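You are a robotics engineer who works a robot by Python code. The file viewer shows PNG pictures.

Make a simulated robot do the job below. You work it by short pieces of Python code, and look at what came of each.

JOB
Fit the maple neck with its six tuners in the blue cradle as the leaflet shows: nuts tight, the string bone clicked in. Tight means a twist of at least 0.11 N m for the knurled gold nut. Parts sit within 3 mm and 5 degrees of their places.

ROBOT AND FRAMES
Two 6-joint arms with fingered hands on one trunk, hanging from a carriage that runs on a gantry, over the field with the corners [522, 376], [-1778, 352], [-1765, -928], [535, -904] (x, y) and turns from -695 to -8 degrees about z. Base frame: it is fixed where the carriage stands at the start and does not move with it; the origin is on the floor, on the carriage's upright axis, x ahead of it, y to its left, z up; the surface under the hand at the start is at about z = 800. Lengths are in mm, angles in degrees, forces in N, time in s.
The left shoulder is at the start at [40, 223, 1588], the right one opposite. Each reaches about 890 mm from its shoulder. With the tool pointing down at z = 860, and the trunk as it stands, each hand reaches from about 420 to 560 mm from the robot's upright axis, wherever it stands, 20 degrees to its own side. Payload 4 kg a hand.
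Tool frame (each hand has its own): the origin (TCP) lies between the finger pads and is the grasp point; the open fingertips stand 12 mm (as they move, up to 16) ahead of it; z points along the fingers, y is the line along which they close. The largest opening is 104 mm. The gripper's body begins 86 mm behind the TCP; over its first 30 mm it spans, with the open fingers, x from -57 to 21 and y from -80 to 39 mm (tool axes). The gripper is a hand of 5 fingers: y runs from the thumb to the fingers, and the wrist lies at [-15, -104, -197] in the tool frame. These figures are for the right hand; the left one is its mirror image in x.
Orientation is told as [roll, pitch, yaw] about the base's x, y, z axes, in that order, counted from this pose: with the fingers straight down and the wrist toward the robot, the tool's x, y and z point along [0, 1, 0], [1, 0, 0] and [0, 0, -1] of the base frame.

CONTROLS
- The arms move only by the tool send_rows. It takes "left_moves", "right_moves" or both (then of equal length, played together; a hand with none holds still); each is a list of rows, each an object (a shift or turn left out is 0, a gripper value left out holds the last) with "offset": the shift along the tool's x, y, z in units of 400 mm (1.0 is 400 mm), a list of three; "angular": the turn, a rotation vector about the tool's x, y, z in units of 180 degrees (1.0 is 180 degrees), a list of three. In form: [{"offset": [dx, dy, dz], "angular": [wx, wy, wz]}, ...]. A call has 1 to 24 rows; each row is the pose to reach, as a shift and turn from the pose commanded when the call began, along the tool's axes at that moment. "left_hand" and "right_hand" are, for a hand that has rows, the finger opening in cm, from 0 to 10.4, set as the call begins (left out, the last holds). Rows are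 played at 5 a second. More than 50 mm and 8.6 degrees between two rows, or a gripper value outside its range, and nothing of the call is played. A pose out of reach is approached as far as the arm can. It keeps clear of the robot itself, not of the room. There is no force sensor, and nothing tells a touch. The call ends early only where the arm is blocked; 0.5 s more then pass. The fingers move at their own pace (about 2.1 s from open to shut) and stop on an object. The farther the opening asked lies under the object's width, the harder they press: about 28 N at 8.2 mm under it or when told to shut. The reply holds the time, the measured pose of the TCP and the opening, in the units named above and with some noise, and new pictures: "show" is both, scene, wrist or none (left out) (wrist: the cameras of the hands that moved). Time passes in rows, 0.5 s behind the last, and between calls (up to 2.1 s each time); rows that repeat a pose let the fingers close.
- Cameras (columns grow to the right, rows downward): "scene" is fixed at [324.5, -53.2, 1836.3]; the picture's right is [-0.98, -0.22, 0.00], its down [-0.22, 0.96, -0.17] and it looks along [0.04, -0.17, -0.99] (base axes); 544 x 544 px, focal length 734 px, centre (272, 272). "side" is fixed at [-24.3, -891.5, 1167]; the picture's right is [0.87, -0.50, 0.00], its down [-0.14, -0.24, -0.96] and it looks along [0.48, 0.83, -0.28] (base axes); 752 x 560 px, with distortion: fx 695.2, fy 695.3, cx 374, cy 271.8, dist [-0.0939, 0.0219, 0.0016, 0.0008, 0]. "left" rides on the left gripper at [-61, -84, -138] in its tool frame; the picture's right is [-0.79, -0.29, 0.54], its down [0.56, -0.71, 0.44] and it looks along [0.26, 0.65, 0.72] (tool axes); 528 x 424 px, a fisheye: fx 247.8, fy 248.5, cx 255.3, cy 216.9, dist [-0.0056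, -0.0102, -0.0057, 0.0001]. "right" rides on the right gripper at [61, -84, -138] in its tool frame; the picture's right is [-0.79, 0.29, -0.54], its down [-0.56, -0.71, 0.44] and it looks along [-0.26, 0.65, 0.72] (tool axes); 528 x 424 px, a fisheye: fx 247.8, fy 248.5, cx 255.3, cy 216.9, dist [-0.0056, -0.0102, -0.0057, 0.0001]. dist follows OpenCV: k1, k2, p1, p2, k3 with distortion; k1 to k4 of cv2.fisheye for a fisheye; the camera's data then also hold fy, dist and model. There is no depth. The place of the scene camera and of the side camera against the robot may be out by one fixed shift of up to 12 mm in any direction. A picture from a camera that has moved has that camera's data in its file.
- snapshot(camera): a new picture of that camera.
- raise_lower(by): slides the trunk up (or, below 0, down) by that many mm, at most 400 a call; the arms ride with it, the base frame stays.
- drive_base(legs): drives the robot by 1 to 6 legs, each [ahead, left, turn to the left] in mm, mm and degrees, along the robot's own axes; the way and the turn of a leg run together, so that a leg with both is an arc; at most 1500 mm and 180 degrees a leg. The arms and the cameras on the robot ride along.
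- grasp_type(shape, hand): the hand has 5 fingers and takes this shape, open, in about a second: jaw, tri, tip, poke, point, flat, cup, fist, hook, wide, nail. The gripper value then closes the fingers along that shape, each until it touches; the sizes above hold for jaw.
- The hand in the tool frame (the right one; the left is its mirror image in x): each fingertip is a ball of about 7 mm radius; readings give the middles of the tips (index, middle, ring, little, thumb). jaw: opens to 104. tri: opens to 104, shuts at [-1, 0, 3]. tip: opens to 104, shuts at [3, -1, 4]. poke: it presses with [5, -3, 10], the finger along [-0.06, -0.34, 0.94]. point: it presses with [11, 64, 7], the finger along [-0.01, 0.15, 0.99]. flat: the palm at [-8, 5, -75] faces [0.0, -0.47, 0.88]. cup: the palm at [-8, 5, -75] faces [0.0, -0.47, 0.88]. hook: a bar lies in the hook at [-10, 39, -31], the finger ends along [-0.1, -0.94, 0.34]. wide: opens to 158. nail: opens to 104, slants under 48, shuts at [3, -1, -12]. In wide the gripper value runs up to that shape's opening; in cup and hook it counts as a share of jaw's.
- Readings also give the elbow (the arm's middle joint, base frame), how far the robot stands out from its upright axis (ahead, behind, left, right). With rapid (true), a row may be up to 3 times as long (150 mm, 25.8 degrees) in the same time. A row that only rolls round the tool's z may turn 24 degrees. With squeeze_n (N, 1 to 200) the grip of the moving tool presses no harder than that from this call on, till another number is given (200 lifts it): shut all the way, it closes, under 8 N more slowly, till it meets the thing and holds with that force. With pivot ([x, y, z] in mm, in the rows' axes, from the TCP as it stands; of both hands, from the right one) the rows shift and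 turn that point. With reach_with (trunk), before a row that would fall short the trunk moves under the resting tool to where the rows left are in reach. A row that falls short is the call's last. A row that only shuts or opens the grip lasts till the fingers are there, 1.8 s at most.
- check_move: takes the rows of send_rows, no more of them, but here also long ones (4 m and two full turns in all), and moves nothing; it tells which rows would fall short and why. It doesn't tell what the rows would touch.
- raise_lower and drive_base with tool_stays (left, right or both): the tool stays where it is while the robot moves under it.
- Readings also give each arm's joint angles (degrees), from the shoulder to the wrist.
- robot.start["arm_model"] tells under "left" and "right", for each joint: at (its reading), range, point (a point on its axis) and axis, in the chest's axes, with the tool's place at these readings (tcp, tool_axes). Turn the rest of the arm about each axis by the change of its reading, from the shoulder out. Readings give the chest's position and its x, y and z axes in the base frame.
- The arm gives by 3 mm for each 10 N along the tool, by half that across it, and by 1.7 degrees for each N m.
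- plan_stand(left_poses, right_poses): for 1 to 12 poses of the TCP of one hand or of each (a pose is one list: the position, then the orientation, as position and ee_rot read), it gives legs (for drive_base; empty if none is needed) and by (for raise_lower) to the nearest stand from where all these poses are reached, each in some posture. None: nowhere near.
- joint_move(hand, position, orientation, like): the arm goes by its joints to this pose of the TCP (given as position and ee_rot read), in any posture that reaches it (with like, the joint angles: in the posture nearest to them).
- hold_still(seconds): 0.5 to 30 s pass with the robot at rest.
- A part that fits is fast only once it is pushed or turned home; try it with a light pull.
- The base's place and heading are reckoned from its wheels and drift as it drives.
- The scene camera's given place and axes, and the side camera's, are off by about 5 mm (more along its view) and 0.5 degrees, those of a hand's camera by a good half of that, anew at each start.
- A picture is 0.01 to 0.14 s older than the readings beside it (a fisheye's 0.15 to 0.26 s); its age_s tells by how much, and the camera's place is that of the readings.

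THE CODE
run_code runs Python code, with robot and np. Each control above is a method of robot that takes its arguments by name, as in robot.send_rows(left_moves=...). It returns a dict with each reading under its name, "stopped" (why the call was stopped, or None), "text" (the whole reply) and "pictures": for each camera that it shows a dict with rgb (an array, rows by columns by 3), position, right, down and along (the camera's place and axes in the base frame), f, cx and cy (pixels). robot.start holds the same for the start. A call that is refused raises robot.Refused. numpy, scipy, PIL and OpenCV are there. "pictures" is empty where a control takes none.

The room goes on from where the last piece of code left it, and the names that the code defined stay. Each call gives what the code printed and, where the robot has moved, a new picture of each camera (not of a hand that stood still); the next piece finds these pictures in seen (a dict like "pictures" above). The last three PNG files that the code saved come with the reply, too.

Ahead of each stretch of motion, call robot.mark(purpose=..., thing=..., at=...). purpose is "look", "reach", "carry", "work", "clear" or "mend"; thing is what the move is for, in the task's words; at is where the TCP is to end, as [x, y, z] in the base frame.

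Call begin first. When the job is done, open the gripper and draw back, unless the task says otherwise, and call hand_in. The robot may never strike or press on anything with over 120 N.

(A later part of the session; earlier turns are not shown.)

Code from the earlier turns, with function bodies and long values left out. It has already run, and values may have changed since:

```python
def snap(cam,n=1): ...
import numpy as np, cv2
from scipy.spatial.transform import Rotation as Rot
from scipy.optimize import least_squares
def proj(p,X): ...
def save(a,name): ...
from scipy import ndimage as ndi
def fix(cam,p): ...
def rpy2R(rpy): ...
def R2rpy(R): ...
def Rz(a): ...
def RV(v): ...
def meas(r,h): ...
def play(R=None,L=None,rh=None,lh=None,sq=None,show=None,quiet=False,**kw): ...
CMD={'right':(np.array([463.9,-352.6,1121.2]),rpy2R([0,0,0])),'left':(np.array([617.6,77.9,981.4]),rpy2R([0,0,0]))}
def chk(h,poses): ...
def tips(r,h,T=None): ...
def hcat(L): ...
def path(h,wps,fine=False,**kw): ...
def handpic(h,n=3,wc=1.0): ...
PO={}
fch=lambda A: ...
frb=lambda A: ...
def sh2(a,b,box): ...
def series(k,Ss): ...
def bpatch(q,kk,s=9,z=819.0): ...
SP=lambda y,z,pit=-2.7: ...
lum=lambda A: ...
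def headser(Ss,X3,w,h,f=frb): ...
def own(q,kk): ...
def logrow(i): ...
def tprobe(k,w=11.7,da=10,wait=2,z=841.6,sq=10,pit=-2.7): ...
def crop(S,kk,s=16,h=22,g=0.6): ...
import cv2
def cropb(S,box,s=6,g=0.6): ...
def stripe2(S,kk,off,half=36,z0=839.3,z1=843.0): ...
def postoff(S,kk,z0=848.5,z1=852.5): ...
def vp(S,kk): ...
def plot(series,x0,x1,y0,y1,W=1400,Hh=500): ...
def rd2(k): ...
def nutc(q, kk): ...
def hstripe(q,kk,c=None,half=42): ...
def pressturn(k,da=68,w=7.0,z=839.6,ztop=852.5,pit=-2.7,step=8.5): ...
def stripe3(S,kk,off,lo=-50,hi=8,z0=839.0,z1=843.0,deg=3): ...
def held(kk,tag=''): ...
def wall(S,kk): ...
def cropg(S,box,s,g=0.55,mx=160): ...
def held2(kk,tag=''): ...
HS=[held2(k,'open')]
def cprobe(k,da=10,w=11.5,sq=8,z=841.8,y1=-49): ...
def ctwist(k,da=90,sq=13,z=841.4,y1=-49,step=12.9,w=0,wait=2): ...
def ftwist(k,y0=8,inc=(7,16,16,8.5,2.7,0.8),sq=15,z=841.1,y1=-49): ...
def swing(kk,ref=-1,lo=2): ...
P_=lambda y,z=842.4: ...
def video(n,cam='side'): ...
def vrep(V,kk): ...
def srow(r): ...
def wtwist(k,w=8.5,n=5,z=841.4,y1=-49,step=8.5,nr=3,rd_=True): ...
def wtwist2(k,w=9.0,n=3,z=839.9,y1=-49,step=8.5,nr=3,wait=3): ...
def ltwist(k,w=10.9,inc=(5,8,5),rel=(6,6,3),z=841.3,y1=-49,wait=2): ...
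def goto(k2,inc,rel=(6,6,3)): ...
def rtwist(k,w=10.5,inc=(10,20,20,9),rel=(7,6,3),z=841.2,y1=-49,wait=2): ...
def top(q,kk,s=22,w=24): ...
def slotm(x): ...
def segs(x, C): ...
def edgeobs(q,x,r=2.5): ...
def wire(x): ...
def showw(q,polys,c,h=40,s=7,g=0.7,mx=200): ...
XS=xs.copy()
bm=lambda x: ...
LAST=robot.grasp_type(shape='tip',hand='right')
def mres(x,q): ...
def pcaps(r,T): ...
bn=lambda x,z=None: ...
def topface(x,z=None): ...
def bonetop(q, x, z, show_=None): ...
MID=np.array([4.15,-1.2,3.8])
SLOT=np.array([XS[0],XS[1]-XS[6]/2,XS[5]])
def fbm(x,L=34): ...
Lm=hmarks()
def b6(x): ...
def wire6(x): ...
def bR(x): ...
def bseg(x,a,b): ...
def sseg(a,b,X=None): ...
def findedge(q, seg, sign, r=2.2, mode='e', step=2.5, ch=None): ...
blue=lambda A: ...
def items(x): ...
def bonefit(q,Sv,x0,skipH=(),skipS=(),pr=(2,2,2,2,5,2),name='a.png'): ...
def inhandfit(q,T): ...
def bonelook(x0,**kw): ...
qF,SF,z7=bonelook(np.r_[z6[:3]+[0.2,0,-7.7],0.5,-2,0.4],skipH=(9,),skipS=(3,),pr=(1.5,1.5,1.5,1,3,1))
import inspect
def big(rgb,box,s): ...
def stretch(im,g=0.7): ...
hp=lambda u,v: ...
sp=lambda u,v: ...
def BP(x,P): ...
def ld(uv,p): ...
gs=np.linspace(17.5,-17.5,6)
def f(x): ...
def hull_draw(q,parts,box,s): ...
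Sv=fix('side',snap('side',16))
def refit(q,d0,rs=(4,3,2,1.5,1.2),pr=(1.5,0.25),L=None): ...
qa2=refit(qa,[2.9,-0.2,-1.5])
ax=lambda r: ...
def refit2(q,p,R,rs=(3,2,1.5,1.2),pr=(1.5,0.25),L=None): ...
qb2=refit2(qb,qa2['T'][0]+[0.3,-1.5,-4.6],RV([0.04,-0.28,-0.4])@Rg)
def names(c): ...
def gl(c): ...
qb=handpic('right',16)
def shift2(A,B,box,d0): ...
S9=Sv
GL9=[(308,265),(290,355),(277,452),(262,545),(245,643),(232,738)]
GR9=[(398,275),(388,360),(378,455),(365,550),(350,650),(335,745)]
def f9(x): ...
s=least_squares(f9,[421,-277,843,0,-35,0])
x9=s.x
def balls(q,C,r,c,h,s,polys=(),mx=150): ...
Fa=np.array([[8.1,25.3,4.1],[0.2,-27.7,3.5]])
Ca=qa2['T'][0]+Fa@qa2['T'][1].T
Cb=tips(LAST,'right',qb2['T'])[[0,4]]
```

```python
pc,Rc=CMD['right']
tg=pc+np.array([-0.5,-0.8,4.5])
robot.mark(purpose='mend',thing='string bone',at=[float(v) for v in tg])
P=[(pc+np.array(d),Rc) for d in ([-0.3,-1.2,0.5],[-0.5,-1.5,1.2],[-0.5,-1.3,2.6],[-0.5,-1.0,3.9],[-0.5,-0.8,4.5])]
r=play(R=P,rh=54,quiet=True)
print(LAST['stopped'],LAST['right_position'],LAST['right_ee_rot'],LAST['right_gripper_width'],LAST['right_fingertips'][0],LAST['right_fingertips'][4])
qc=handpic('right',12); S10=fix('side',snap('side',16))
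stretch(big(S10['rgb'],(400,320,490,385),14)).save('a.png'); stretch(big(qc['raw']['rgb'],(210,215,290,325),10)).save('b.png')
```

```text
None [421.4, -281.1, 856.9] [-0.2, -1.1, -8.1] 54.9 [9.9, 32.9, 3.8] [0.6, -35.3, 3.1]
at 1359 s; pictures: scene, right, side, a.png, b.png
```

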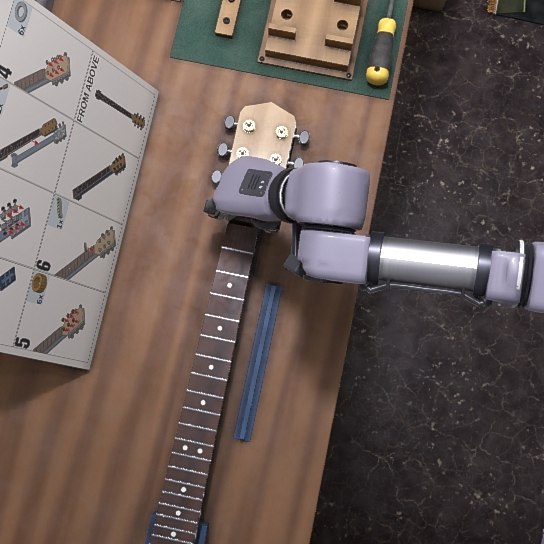

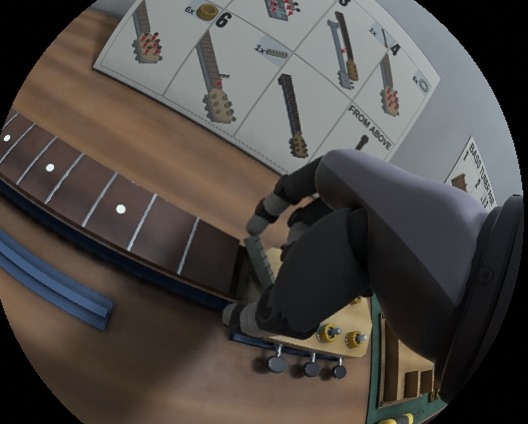

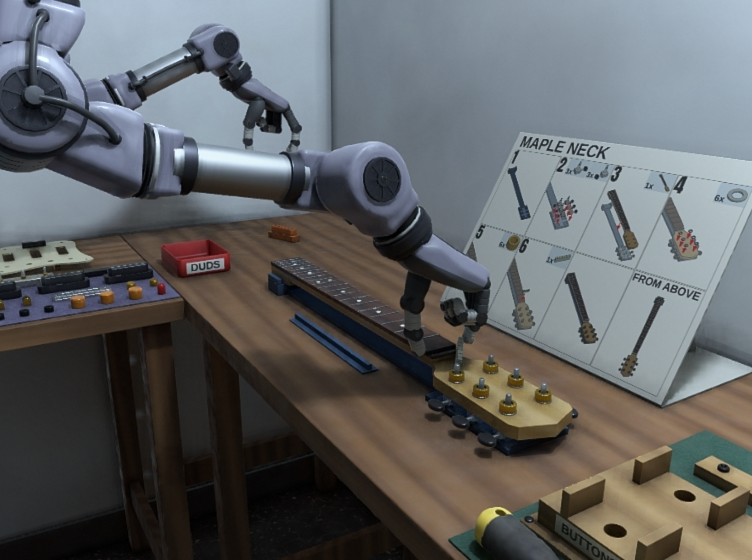

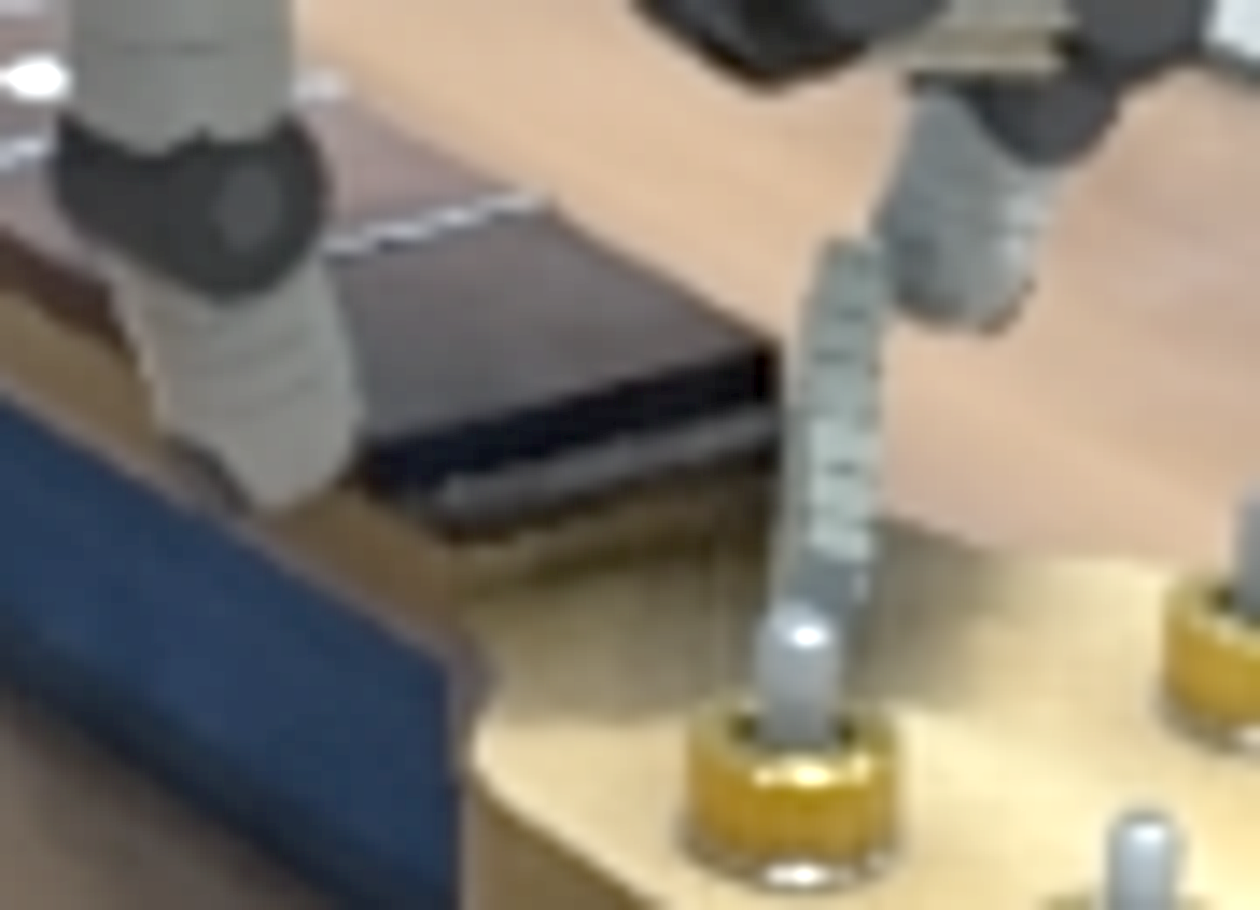

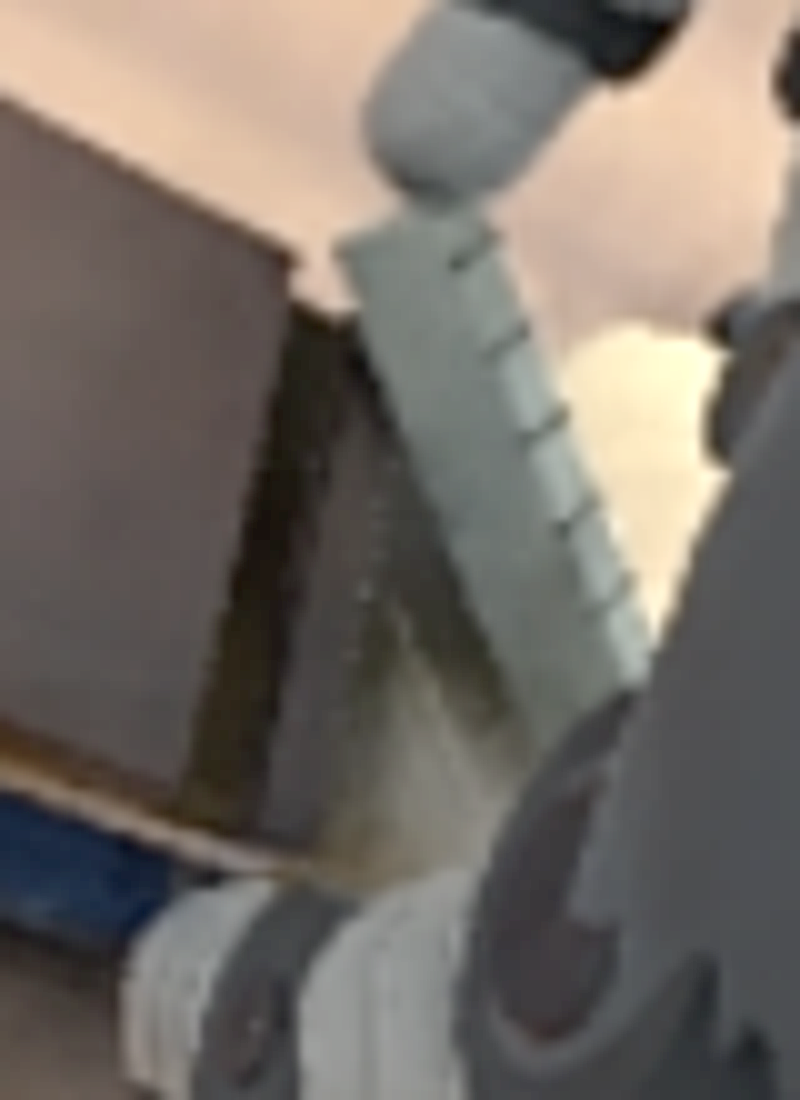

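```python
qc=handpic('right',12); S10=fix('side',snap('side',16))
stretch(big(S10['rgb'],(400,320,500,395),13)).save('a.png'); stretch(big(qc['raw']['rgb'],(210,205,330,335),8)).save('b.png')
qc2=refit2(qc,qc['T'][0]+[2.5,-0.5,-0.5],Rz(-0.5)@qc['T'][1])
save(hull_draw(qc2,Lm+fbm(XS),(150,190,390,390),5),'c.png')
```

```text
camfit [-0.61 -0.84 -2.46 -0.53  0.6  -0.5 ] [0.1  0.46 0.26 0.15 0.21 0.08] 0.78 tcp-cmd [ 2.85 -2.7  -1.52]
at 1359 s; pictures: a.png, b.png, c.png
```

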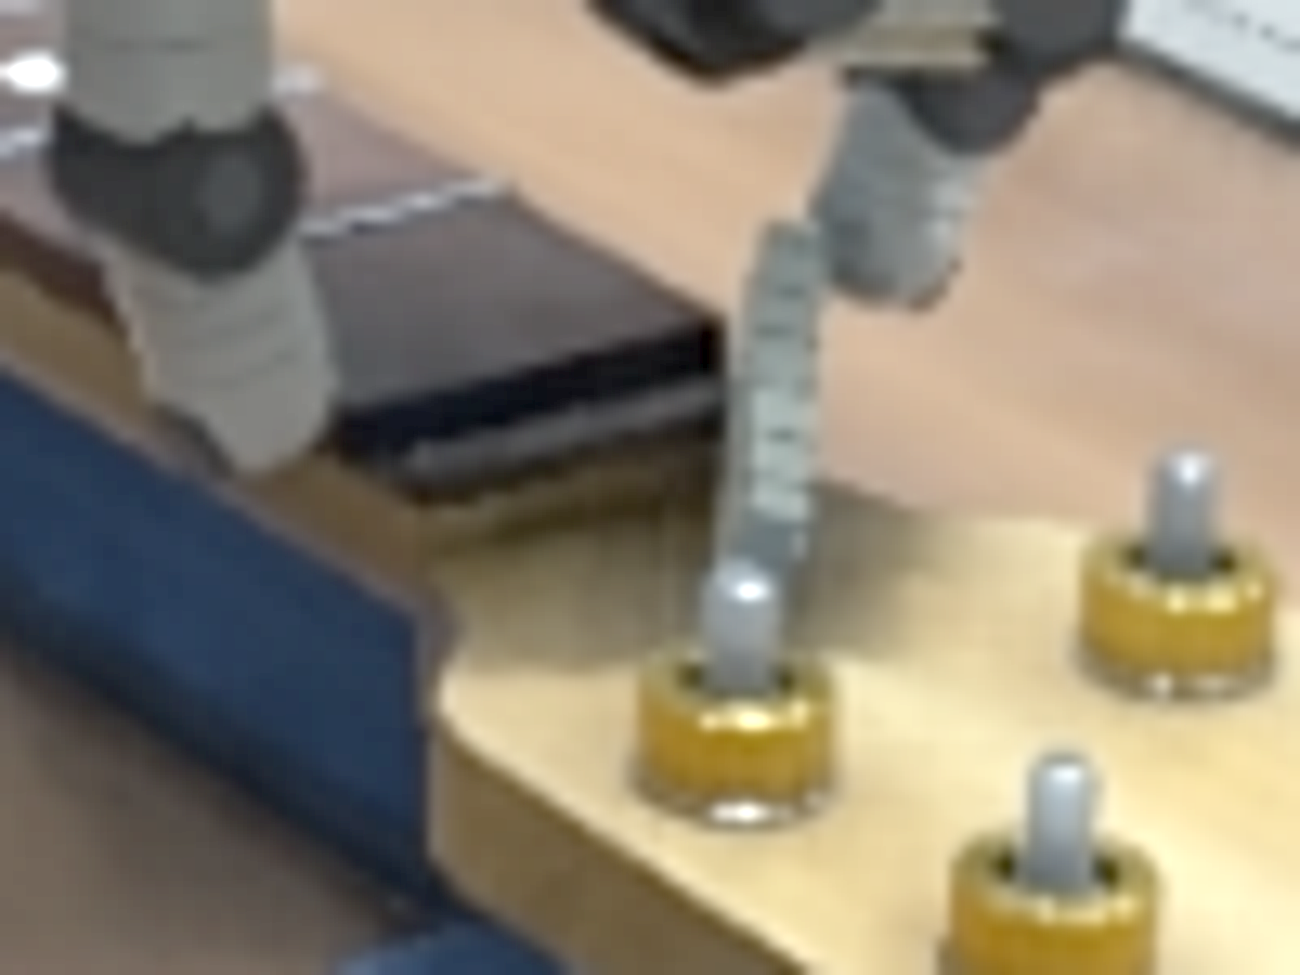

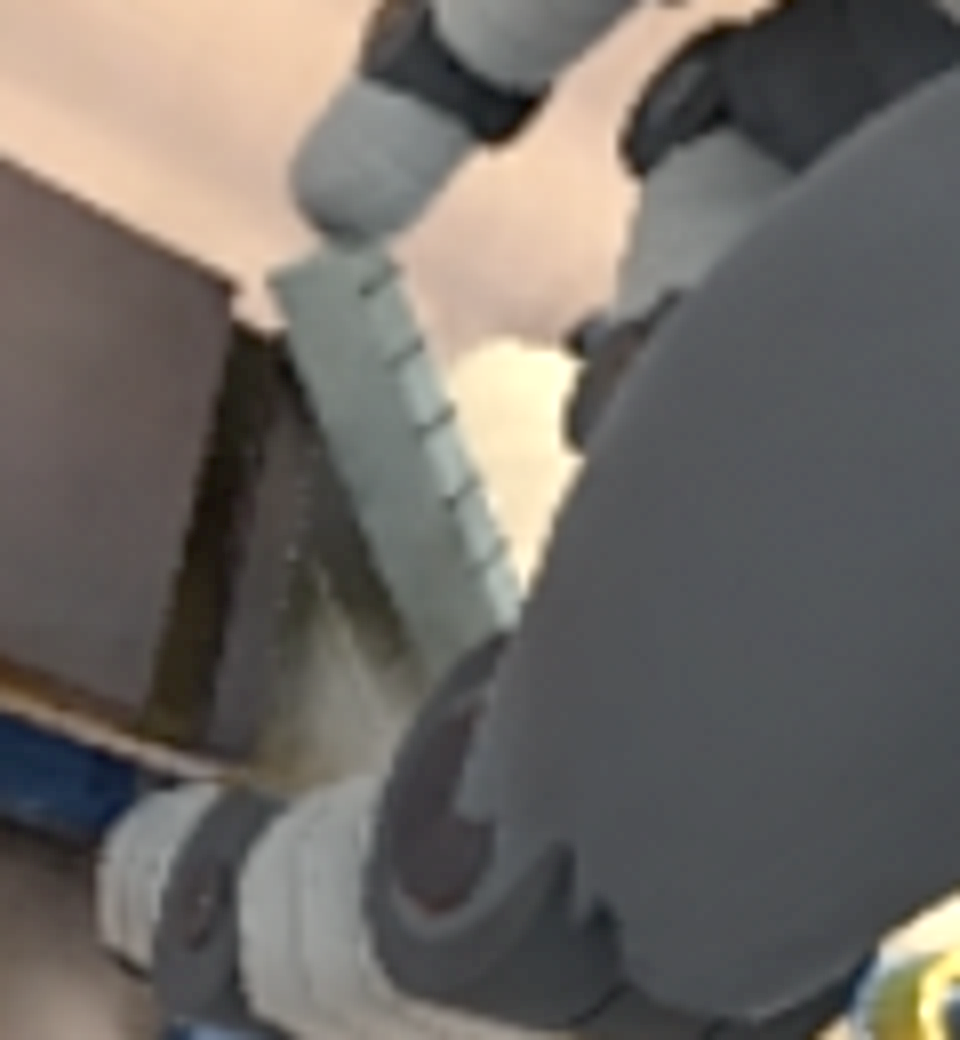

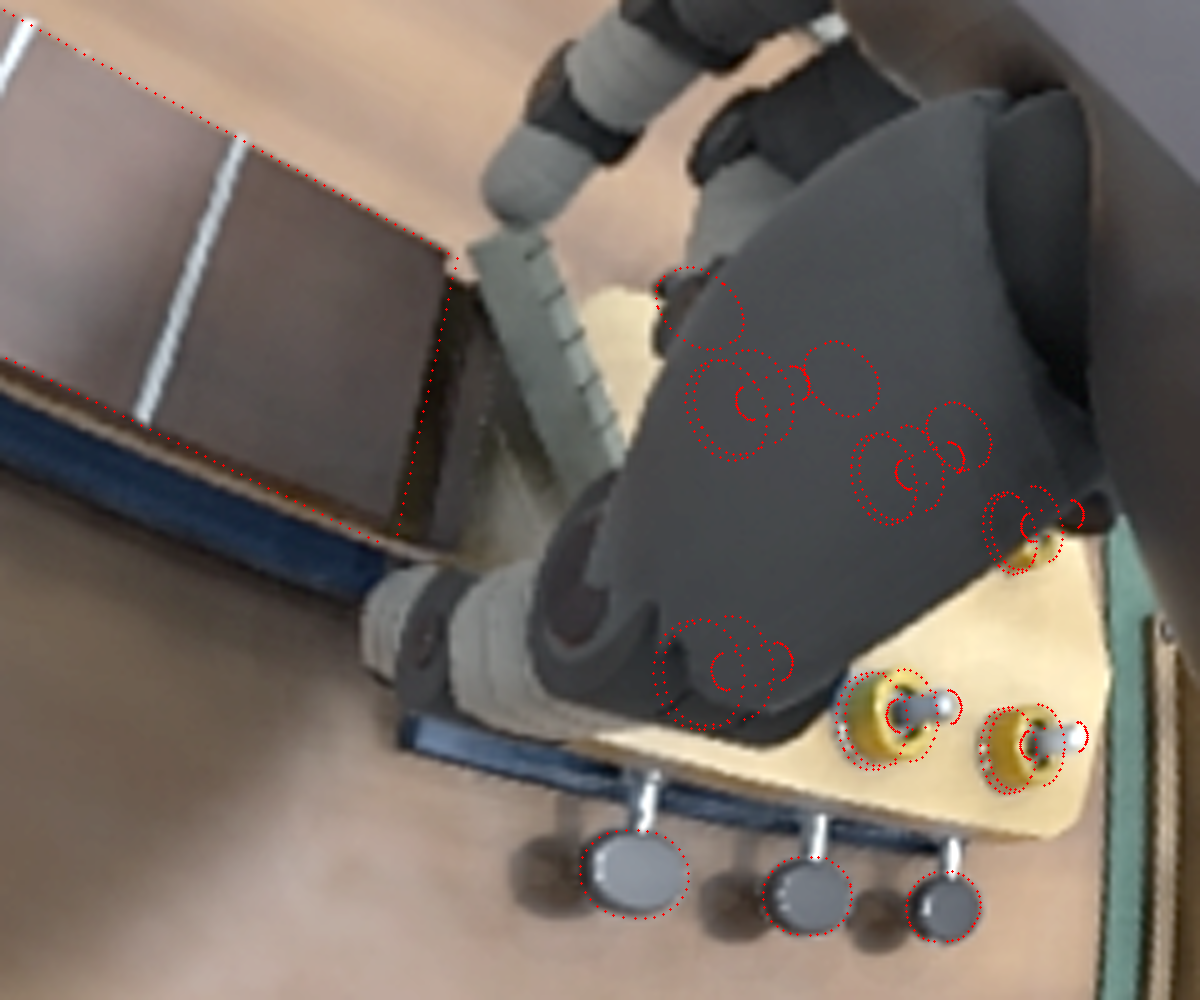

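```python
hp2=lambda u,v:np.array([210+(u+0.5)/8-0.5,205+(v+0.5)/8-0.5]); sp2=lambda u,v:np.array([400+(u+0.5)/13-0.5,320+(v+0.5)/13-0.5])
def BM(x): return Rz(x[3])@RV([0,x[5],0])@RV([x[4],0,0])
def BP2(x,P): return np.array(P,float)@BM(x).T+x[:3]
zt=lambda g,x:x[6]-x[7]*(g/21.1)**2
GLc=[(360,295),(388,368),(420,437),(443,507),(475,575)]; GRc=[(398,270),(423,345),(455,410),(478,483),(505,552)]
GS=[(788,257),(783,290),(780,328),None,(778,435),(778,490)]
def f10(x):
    o=[]
    for g,a,b in zip(gs,GLc,GRc):
        o+=list(proj(qc2,BP2(x,[[g,2.92,zt(g,x)]]))[0]-hp2(*a)); o+=list(proj(qc2,BP2(x,[[g,-2.92,zt(g,x)]]))[0]-hp2(*b))
    o+=list(proj(qc2,BP2(x,[[21.1,2.92,0]]))[0]-hp2(270,276))
    e=proj(qc2,BP2(x,[[-21,2.92,0],[21,2.92,0]])); o+=[2*ld(e,hp2(422,685)),2*ld(e,hp2(340,478))]
    for g,a in zip(gs,GS):
        if a: o+=list(1.5*(proj(S10,BP2(x,[[g,0,zt(g,x)]]))[0]-sp2(*a)))
    o+=list(1.5*(proj(S10,BP2(x,[[21.1,0,zt(21.1,x)]]))[0]-sp2(790,226))); o+=list(1.5*(proj(S10,BP2(x,[[-21.1,0,zt(21.1,x)]]))[0]-sp2(781,520)))
    return np.array(o+[(x[6]-10.9)/2,(x[7]-0.7)/2])
s=least_squares(f10,[432,-293,840,50,0,-15,10.9,0.7]); print(s.x,s.x[:3]-SLOT,np.sqrt(np.diag(np.linalg.inv(s.jac.T@s.jac)))*0.4,s.fun.round(1))
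x10=s.x
def wire8(x):
    P=BP2(x,[[a*21.1,b*2.92,c] for a in(-1,1) for b in(-1,1) for c in(0,zt(21.1,x))])
    G=[BP2(x,[[g,-2.92,zt(g,x)],[g,2.92,zt(g,x)]]) for g in gs]
    return [P[[a,b]] for a,b in [(0,1),(2,3),(4,5),(6,7),(0,2),(1,3),(4,6),(5,7),(0,4),(2,6)]]+G
print('ends bottom',BP2(x10,[[21.1,0,0],[-21.1,0,0]]).round(1),'ends z=7',BP2(x10,[[21.1,0,7],[-21.1,0,7]]).round(1))
Cc=tips(LAST,'right',qc2['T'])[[0,4]]; print(Cc,(Cc-x10[:3])@BM(x10))
save(hcat([balls(qc2,Cc,7,x10[:3]+[0,0,6],50,7,wire8(x10)),balls(S10,Cc,7,x10[:3]+[0,0,6],30,12,wire8(x10))]),'a.png')
print(PO); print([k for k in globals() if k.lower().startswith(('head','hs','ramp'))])
```

```text
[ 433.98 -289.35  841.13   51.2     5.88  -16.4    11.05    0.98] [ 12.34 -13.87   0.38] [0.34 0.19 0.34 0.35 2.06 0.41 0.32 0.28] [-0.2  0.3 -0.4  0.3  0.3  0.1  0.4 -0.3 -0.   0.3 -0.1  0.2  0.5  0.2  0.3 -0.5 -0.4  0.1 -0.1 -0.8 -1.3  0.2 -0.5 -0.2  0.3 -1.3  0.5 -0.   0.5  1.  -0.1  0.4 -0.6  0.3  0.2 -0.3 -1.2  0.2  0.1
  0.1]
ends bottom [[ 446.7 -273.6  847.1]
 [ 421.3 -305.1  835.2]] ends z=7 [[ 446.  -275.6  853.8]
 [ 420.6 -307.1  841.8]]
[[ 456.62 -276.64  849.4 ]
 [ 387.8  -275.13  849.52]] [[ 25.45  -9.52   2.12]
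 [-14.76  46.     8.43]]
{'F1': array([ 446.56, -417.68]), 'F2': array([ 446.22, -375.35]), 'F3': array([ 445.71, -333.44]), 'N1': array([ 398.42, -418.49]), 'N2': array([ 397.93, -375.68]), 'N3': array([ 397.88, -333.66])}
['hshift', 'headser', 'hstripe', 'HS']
at 1359 s; pictures: a.png
```

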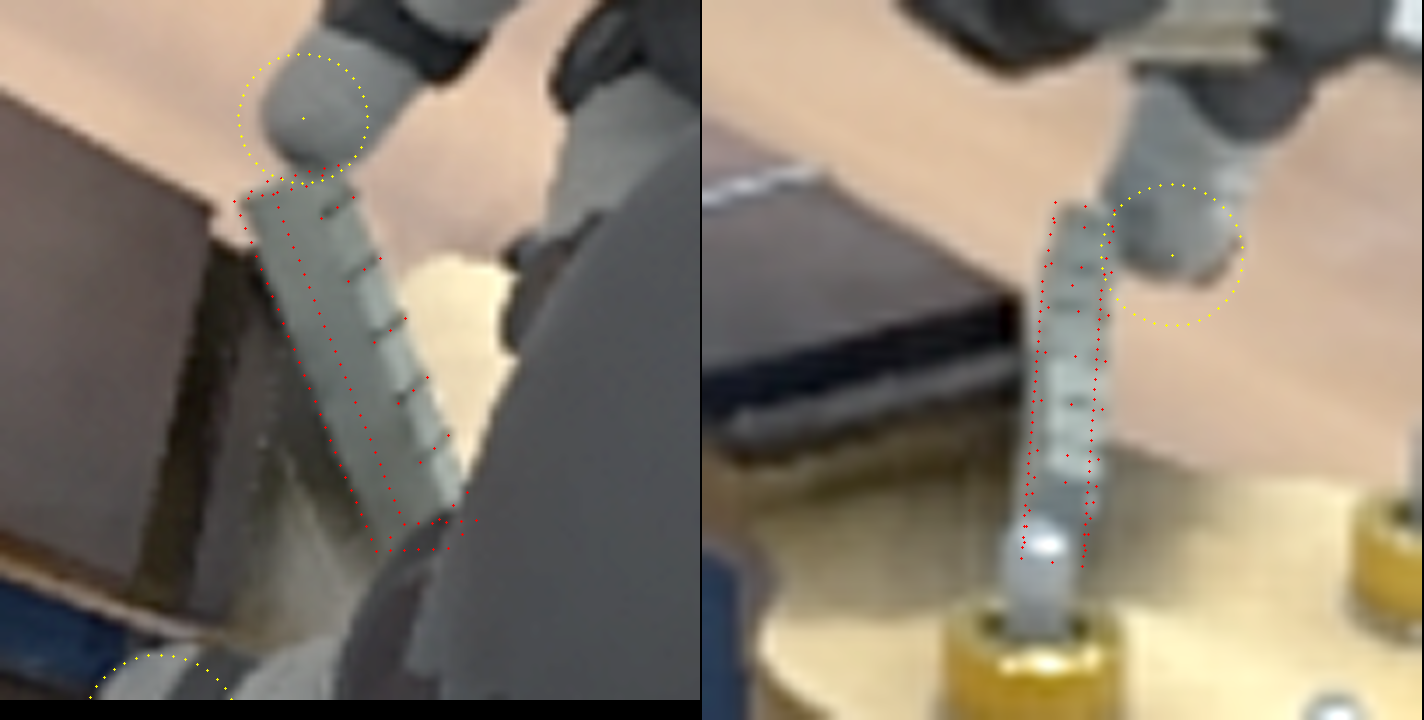

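```python
for nm,b in (('wrist',(362,150,408,200)),('palm',(440,270,488,298))):
    print(nm,shift2(SF,S10,b,[0.1,0.5]))
print(HS if np.ndim(HS)<2 else type(HS))
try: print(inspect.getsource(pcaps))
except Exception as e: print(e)
for c in pcaps(LAST,qc2['T']): print(c[0],[np.round((np.array(v)-qc2['T'][0])@qc2['T'][1],1) if np.ndim(v)==1 else v for v in c[1:]])
print([ (P.min(0).round(1),P.max(0).round(1)) for P in Lm[:4]])
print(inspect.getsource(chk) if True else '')
```

```text
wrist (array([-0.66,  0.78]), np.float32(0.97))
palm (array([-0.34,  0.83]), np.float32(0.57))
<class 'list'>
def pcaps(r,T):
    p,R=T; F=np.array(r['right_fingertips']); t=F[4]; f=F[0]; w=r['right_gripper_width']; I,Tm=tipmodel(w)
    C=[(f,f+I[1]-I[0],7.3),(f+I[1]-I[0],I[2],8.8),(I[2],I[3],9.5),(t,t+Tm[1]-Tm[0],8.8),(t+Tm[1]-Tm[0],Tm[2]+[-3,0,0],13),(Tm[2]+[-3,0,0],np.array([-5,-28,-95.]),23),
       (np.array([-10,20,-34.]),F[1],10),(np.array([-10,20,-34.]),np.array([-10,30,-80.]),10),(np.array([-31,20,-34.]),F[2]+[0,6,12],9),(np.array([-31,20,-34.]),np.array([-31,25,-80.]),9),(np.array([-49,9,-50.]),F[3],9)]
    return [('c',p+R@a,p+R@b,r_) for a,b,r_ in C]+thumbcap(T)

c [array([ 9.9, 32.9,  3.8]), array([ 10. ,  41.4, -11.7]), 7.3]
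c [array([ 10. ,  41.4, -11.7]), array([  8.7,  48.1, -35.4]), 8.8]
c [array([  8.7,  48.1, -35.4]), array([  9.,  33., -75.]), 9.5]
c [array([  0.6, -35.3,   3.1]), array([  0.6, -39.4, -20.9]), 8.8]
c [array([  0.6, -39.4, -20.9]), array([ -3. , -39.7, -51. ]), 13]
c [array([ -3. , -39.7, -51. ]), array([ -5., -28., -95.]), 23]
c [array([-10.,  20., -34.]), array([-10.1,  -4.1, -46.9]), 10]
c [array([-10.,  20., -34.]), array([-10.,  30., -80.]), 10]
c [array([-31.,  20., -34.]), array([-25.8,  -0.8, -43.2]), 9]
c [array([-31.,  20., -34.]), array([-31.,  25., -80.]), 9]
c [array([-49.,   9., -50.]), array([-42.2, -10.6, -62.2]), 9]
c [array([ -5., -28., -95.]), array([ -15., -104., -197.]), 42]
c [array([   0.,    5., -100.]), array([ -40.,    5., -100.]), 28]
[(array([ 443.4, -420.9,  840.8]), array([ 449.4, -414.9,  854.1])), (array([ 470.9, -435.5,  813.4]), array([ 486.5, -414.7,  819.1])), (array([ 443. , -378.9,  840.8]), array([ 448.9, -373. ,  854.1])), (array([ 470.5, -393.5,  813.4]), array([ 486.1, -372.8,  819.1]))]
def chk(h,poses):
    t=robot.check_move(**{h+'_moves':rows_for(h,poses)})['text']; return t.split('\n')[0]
at 1359 s; pictures: none, as the robot has not moved
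```

```python
print([(P.min(0)[2].round(1),P.max(0)[2].round(1)) for P in Lm[12:16]])
dvec=np.array([7.9,53,0.6]); dvec/=np.linalg.norm(dvec)
Rref=rpy2R([0,-0.65,-8.48]); print(Rref@dvec)
CORR=np.array([0.85,-1.17,-1.92])   # tips seen by side camera minus tips from the hand-camera fit (tool axes)
ERR=np.array([2.8,-2.0,-1.5])+CMD['right'][1]@CORR; print('true - cmd',ERR)
def grippose(x,y0=-0.7,h=7.8,roll=None):
    x=np.array(x,float).copy(); Rb=BM(x); c=x[:3]+Rb@[0,y0,h]
    if roll is not None: x[4]=roll
    R=BM(x)@Rref; return c-R@MID,R
pg,Rg=grippose(x10); print(pg,R2rpy(Rg))
def Fw(w):
    k_=(w-40.3)/14.6; return np.array([[8.1,25.3,4.1],[0.2,-27.7,3.5]])+k_*np.array([[1.8,7.6,-0.3],[0.4,-7.6,-0.4]])
def boxd(p,x):
    u=(p-x[:3])@BM(x)-[0,0,5.5]; return np.linalg.norm(np.maximum(np.abs(u)-[21.1,2.92,5.5],0))
def segd(a,b,p):
    t=np.clip((p-a)@(b-a)/((b-a)@(b-a)),0,1); return np.linalg.norm(a+t*(b-a)-p)
def clear(T,w,x):
    F=Fw(w); C=T[0]+F@T[1].T; thumb=[F[1],F[1]+[0,-7.5,-21.6],F[1]+[0,-9,-52]]; th=[T[0]+T[1]@a for a in thumb]
    post=np.r_[PO['N3'],851.0]
    fb=lambda p:np.linalg.norm(np.maximum(np.r_[abs(p[0]-SLOT[0])-21.5,(SLOT[1]+3.55)-p[1],p[2]-846.4],0))
    lip=lambda p:np.linalg.norm(np.maximum(np.r_[abs(p[0]-SLOT[0])-21.5,abs(p[1]-(SLOT[1]-5.95))-2.4,p[2]-844.1],0))
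    return np.round([boxd(C[0],x)-7,boxd(C[1],x)-7,min(segd(th[0],th[1],post)-9.5,segd(th[1],th[2],post)-10)-3,min(fb(C[0]),lip(C[0]))-7,min(fb(C[1]),lip(C[1]))-7,C[1][2]-834.6],1)
print('index-bone, thumb-bone, thumb-post, index-neck, thumb-neck, thumb centre over head')
for w in (40.3,47,50): print(w,clear((pg,Rg),w,x10))
pc,Rc=CMD['right']
pre=(pg-ERR-Rg[:,2]*13,Rg)
wps=[(pc+[2.5,-0.5,13],Rc),pre]
P=path('right',wps,v=14,w=7,blend=6,fine=True); print(len(P),chk('right',P))
for T in [CMD['right']]+P: print(clear((T[0]+ERR,T[1]),54,x10),np.round(R2rpy(T[1]),0),T[0].round(1))
```

```text
[(np.float64(835.5), np.float64(837.5)), (np.float64(837.0), np.float64(845.0)), (np.float64(835.5), np.float64(837.5)), (np.float64(837.0), np.float64(845.0))]
[ 1. -0.  0.]
true - cmd [ 1.72 -1.    0.4 ]
[ 437.13 -295.23  851.87] [  8.31 -16.    42.35]
index-bone, thumb-bone, thumb-post, index-neck, thumb-neck, thumb centre over head
40.3 [-1.3 -1.3  5.2  4.8 21.2  6.3]
47 [ 2.3  2.1  1.8  6.9 23.4  5.6]
50 [ 3.9  3.7  0.4  7.8 24.3  5.2]
10 every row is in reach
[-0.2 37.4 47.9  6.1  7.1 16.6] [ 0. -1. -8.] [ 419.7 -278.5  854.5]
[ 4.6 37.6 48.3 15.  12.7 28. ] [ 0. -1. -8.] [ 421.9 -279.   865.9]
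[ 6.9 33.7 42.7 17.2 13.9 28.4] [ 2. -2. -2.] [ 423.6 -281.2  867.1]
[ 8.1 28.7 36.  17.9 12.3 26.9] [ 3. -4.  5.] [ 425.1 -283.6  866.6]
[ 9.  23.6 29.4 18.5 12.1 25.4] [ 5. -6. 11.] [ 426.6 -286.1  866.1]
[ 9.6 18.4 23.  18.8 14.  23.8] [ 6. -8. 17.] [ 428.2 -288.6  865.7]
[ 9.9 13.9 16.6 19.  17.5 22.1] [  7. -10.  24.] [ 429.7 -291.   865.2]
[ 9.9 10.4 10.5 19.1 21.9 20.4] [  8. -12.  30.] [ 431.2 -293.5  864.7]
[ 9.7  8.9  5.5 19.2 26.4 18.6] [  8. -14.  37.] [ 432.8 -295.9  864.2]
[ 9.4  9.3  3.3 19.2 30.  17.2] [  8. -16.  42.] [ 434.  -297.9  863.9]
[ 9.4  9.3  3.2 19.2 30.2 17.1] [  8. -16.  42.] [ 434.1 -298.   863.8]
at 1359 s; pictures: scene, side
```

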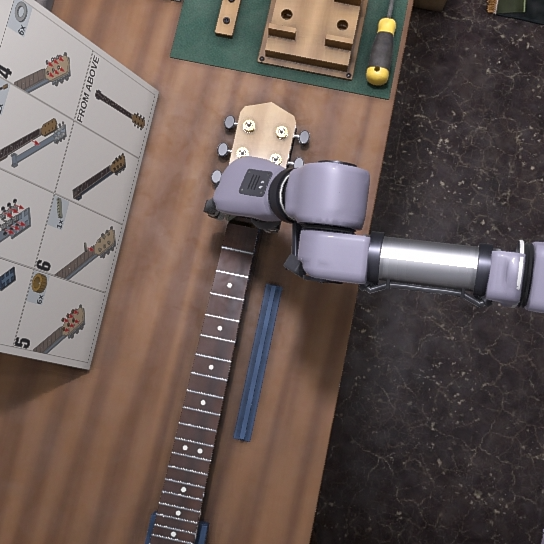

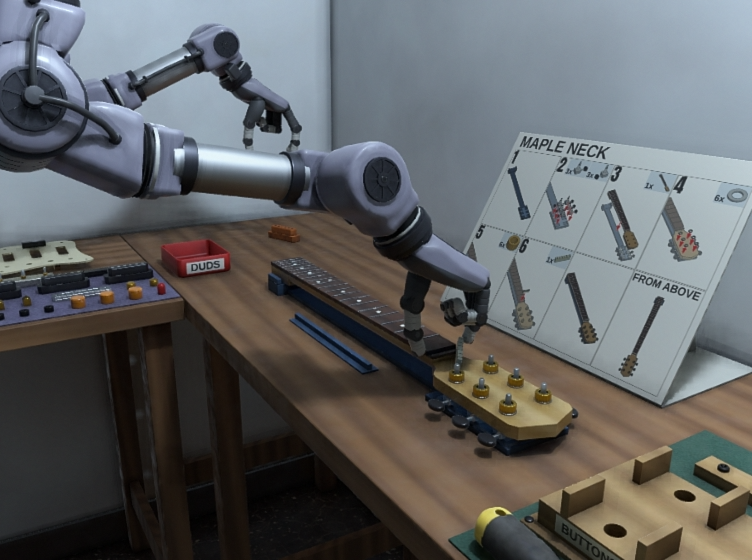

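```python
pg,Rg=grippose(x10,y0=-0.5,h=9.0)
pre=(pg-ERR-Rg[:,2]*10,Rg)
pc,Rc=CMD['right']
wps=[(pc+[2.0,-1.2,4],Rc),(pc+[3,-1.5,12],Rc),pre]
P=path('right',wps,v=12,w=7,blend=4,fine=True); print(len(P),chk('right',P))
for T in P: print(clear((T[0]+ERR,T[1]),50,x10),np.round(R2rpy(T[1]),0),T[0].round(1))
```

```text
10 every row is in reach
[ 2.  34.3 46.3 12.8 10.2 26.3] [ 0. -1. -8.] [ 422.4 -279.9  864.3]
[ 4.5 31.1 41.6 15.2 12.2 27.4] [ 2. -2. -2.] [ 423.9 -281.8  866.1]
[ 5.5 26.5 35.5 15.8 10.5 25.9] [ 3. -4.  4.] [ 425.4 -284.1  865.5]
[ 6.3 21.5 29.4 16.2 10.5 24.4] [ 5. -6. 11.] [ 426.8 -286.3  864.9]
[ 6.9 16.3 23.3 16.5 12.6 22.7] [ 6. -8. 17.] [ 428.4 -288.6  864.3]
[ 7.2 11.7 17.3 16.6 16.  21. ] [  7. -10.  24.] [ 429.8 -290.9  863.8]
[ 7.2  8.  11.6 16.6 20.1 19.3] [  8. -12.  30.] [ 431.3 -293.1  863.2]
[ 7.   6.2  6.9 16.6 24.3 17.5] [  8. -14.  37.] [ 432.8 -295.4  862.6]
[ 6.6  6.5  4.6 16.6 27.8 16. ] [  8. -16.  42.] [ 434.  -297.2  862.2]
[ 6.6  6.5  4.5 16.6 28.1 15.9] [  8. -16.  42.] [ 434.1 -297.4  862.1]
at 1359 s; pictures: scene, side
```

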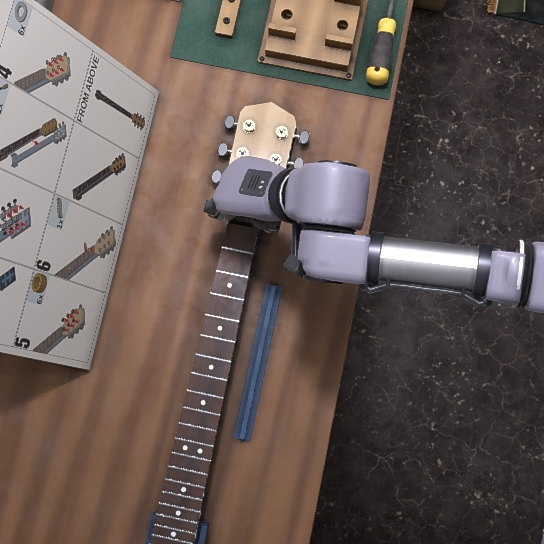

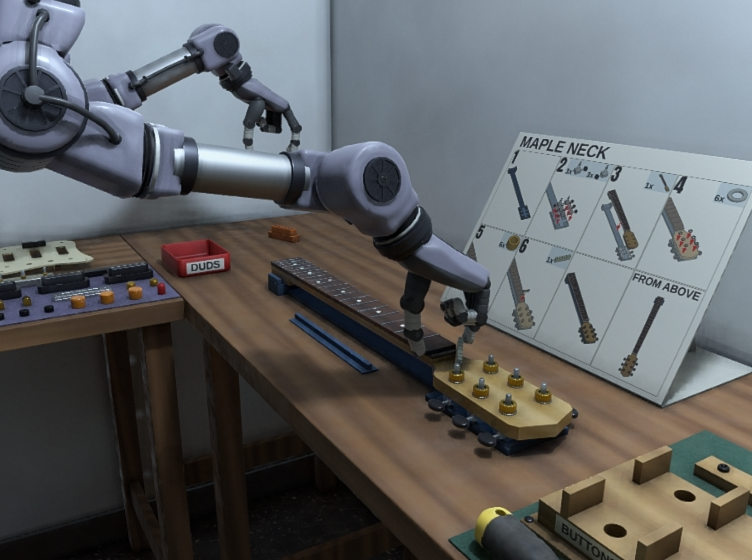

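```python
robot.mark(purpose='mend',thing='string bone',at=[float(v) for v in pre[0]])
P=[(pc+[1.8,-1.2,3.0],Rc)]+P
r=play(R=P,quiet=True)
print(LAST['stopped'],LAST['right_position'],LAST['right_ee_rot'],LAST['right_gripper_width'],LAST['right_fingertips'][0],LAST['right_fingertips'][4],LAST['right_joint angles'])
qd=handpic('right',12); S11=fix('side',snap('side',16))
print(qd['T'][0]-CMD['right'][0])
qd2=refit2(qd,qd['T'][0]+[2.0,-1.0,-1.5],Rz(-0.5)@qd['T'][1])
save(hull_draw(qd2,Lm+fbm(XS),(130,150,400,424),4),'c.png')
Cd=tips(LAST,'right',qd2['T'])[[0,4]]+qd2['T'][1]@CORR
save(hcat([balls(qd2,Cd,7,x10[:3]+[0,0,10],50,7,wire8(x10)),balls(S11,Cd,7,x10[:3]+[0,0,10],35,10,wire8(x10))]),'a.png')
```

```text
None [436.4, -299.5, 862.4] [8.0, -15.9, 42.3] 54.7 [9.9, 32.9, 3.8] [0.6, -35.3, 3.1] [-9.9, 40.1, 0.0, 80.3, 98.5, -53.2, -74.9]
[ 1.53 -1.31 -0.43]
camfit [-0.66  0.74  0.24 -0.27  0.56 -0.58] [0.09 0.05 0.13 0.09 0.14 0.07] 0.63 tcp-cmd [ 2.86 -1.57 -1.68]
at 1361 s; pictures: scene, right, side, c.png, a.png
```

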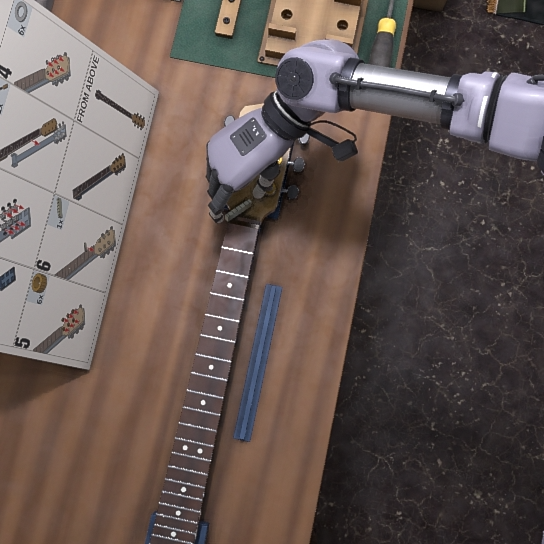

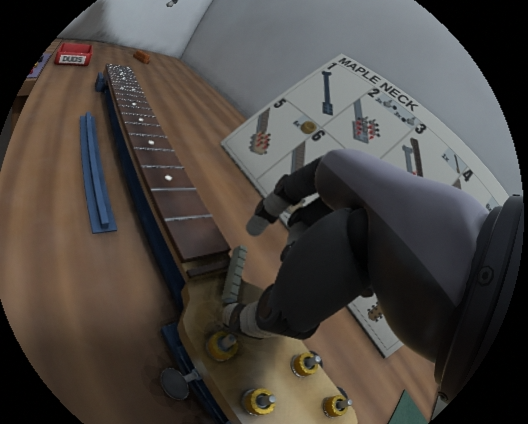

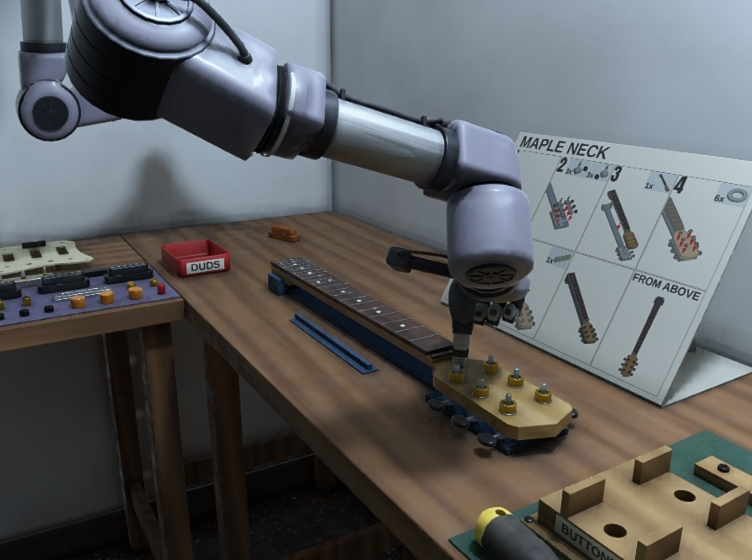

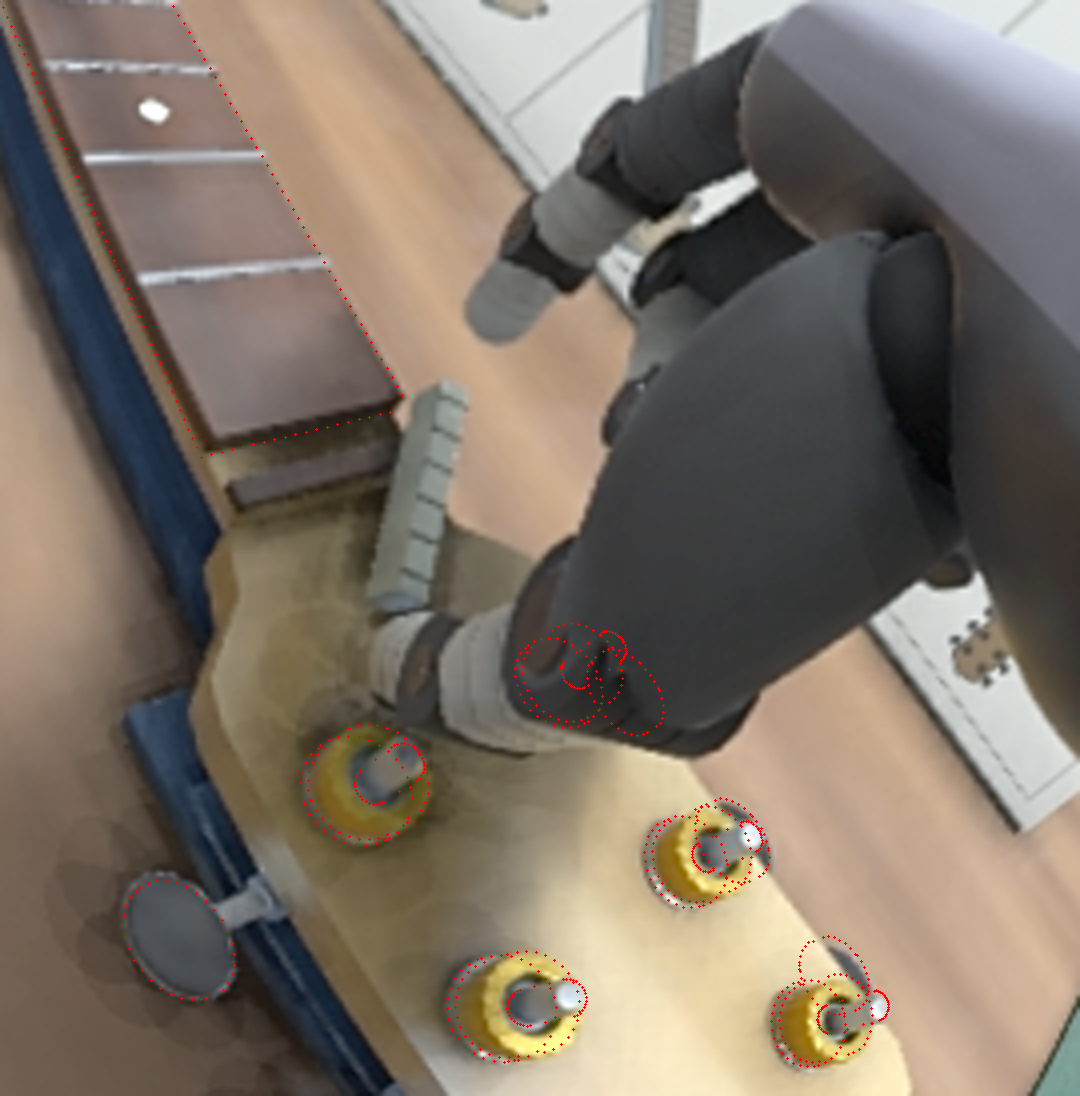

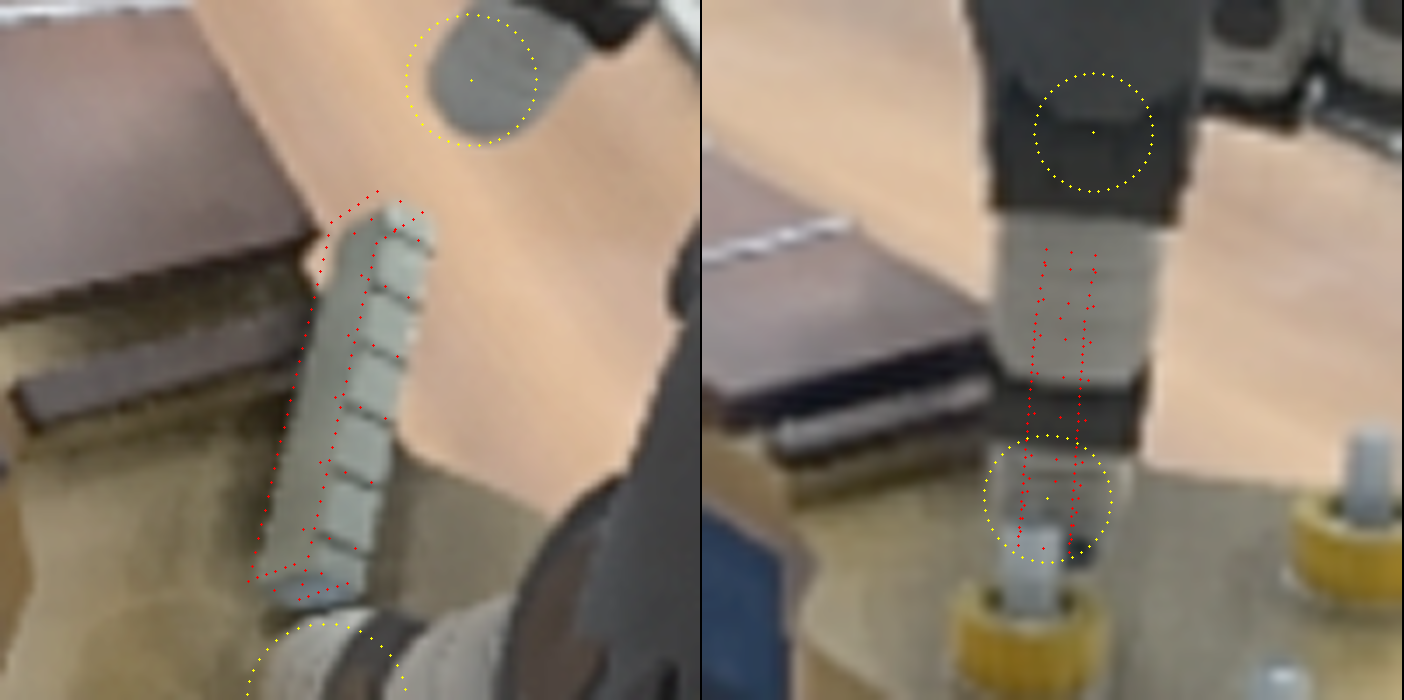

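```python
SC1=fix('scene',snap('scene',16))
B=stretch(big(qd['raw']['rgb'],(212,236,262,312),14)); B.save('b.png')
save(hcat([showw(SC1,[],x10[:3],h=25,s=14,mx=150),balls(SC1,Cd,7,x10[:3],25,14,wire8(x10)+wire(XS))]),'a.png')
```

```text
at 1361 s; pictures: b.png, a.png
```

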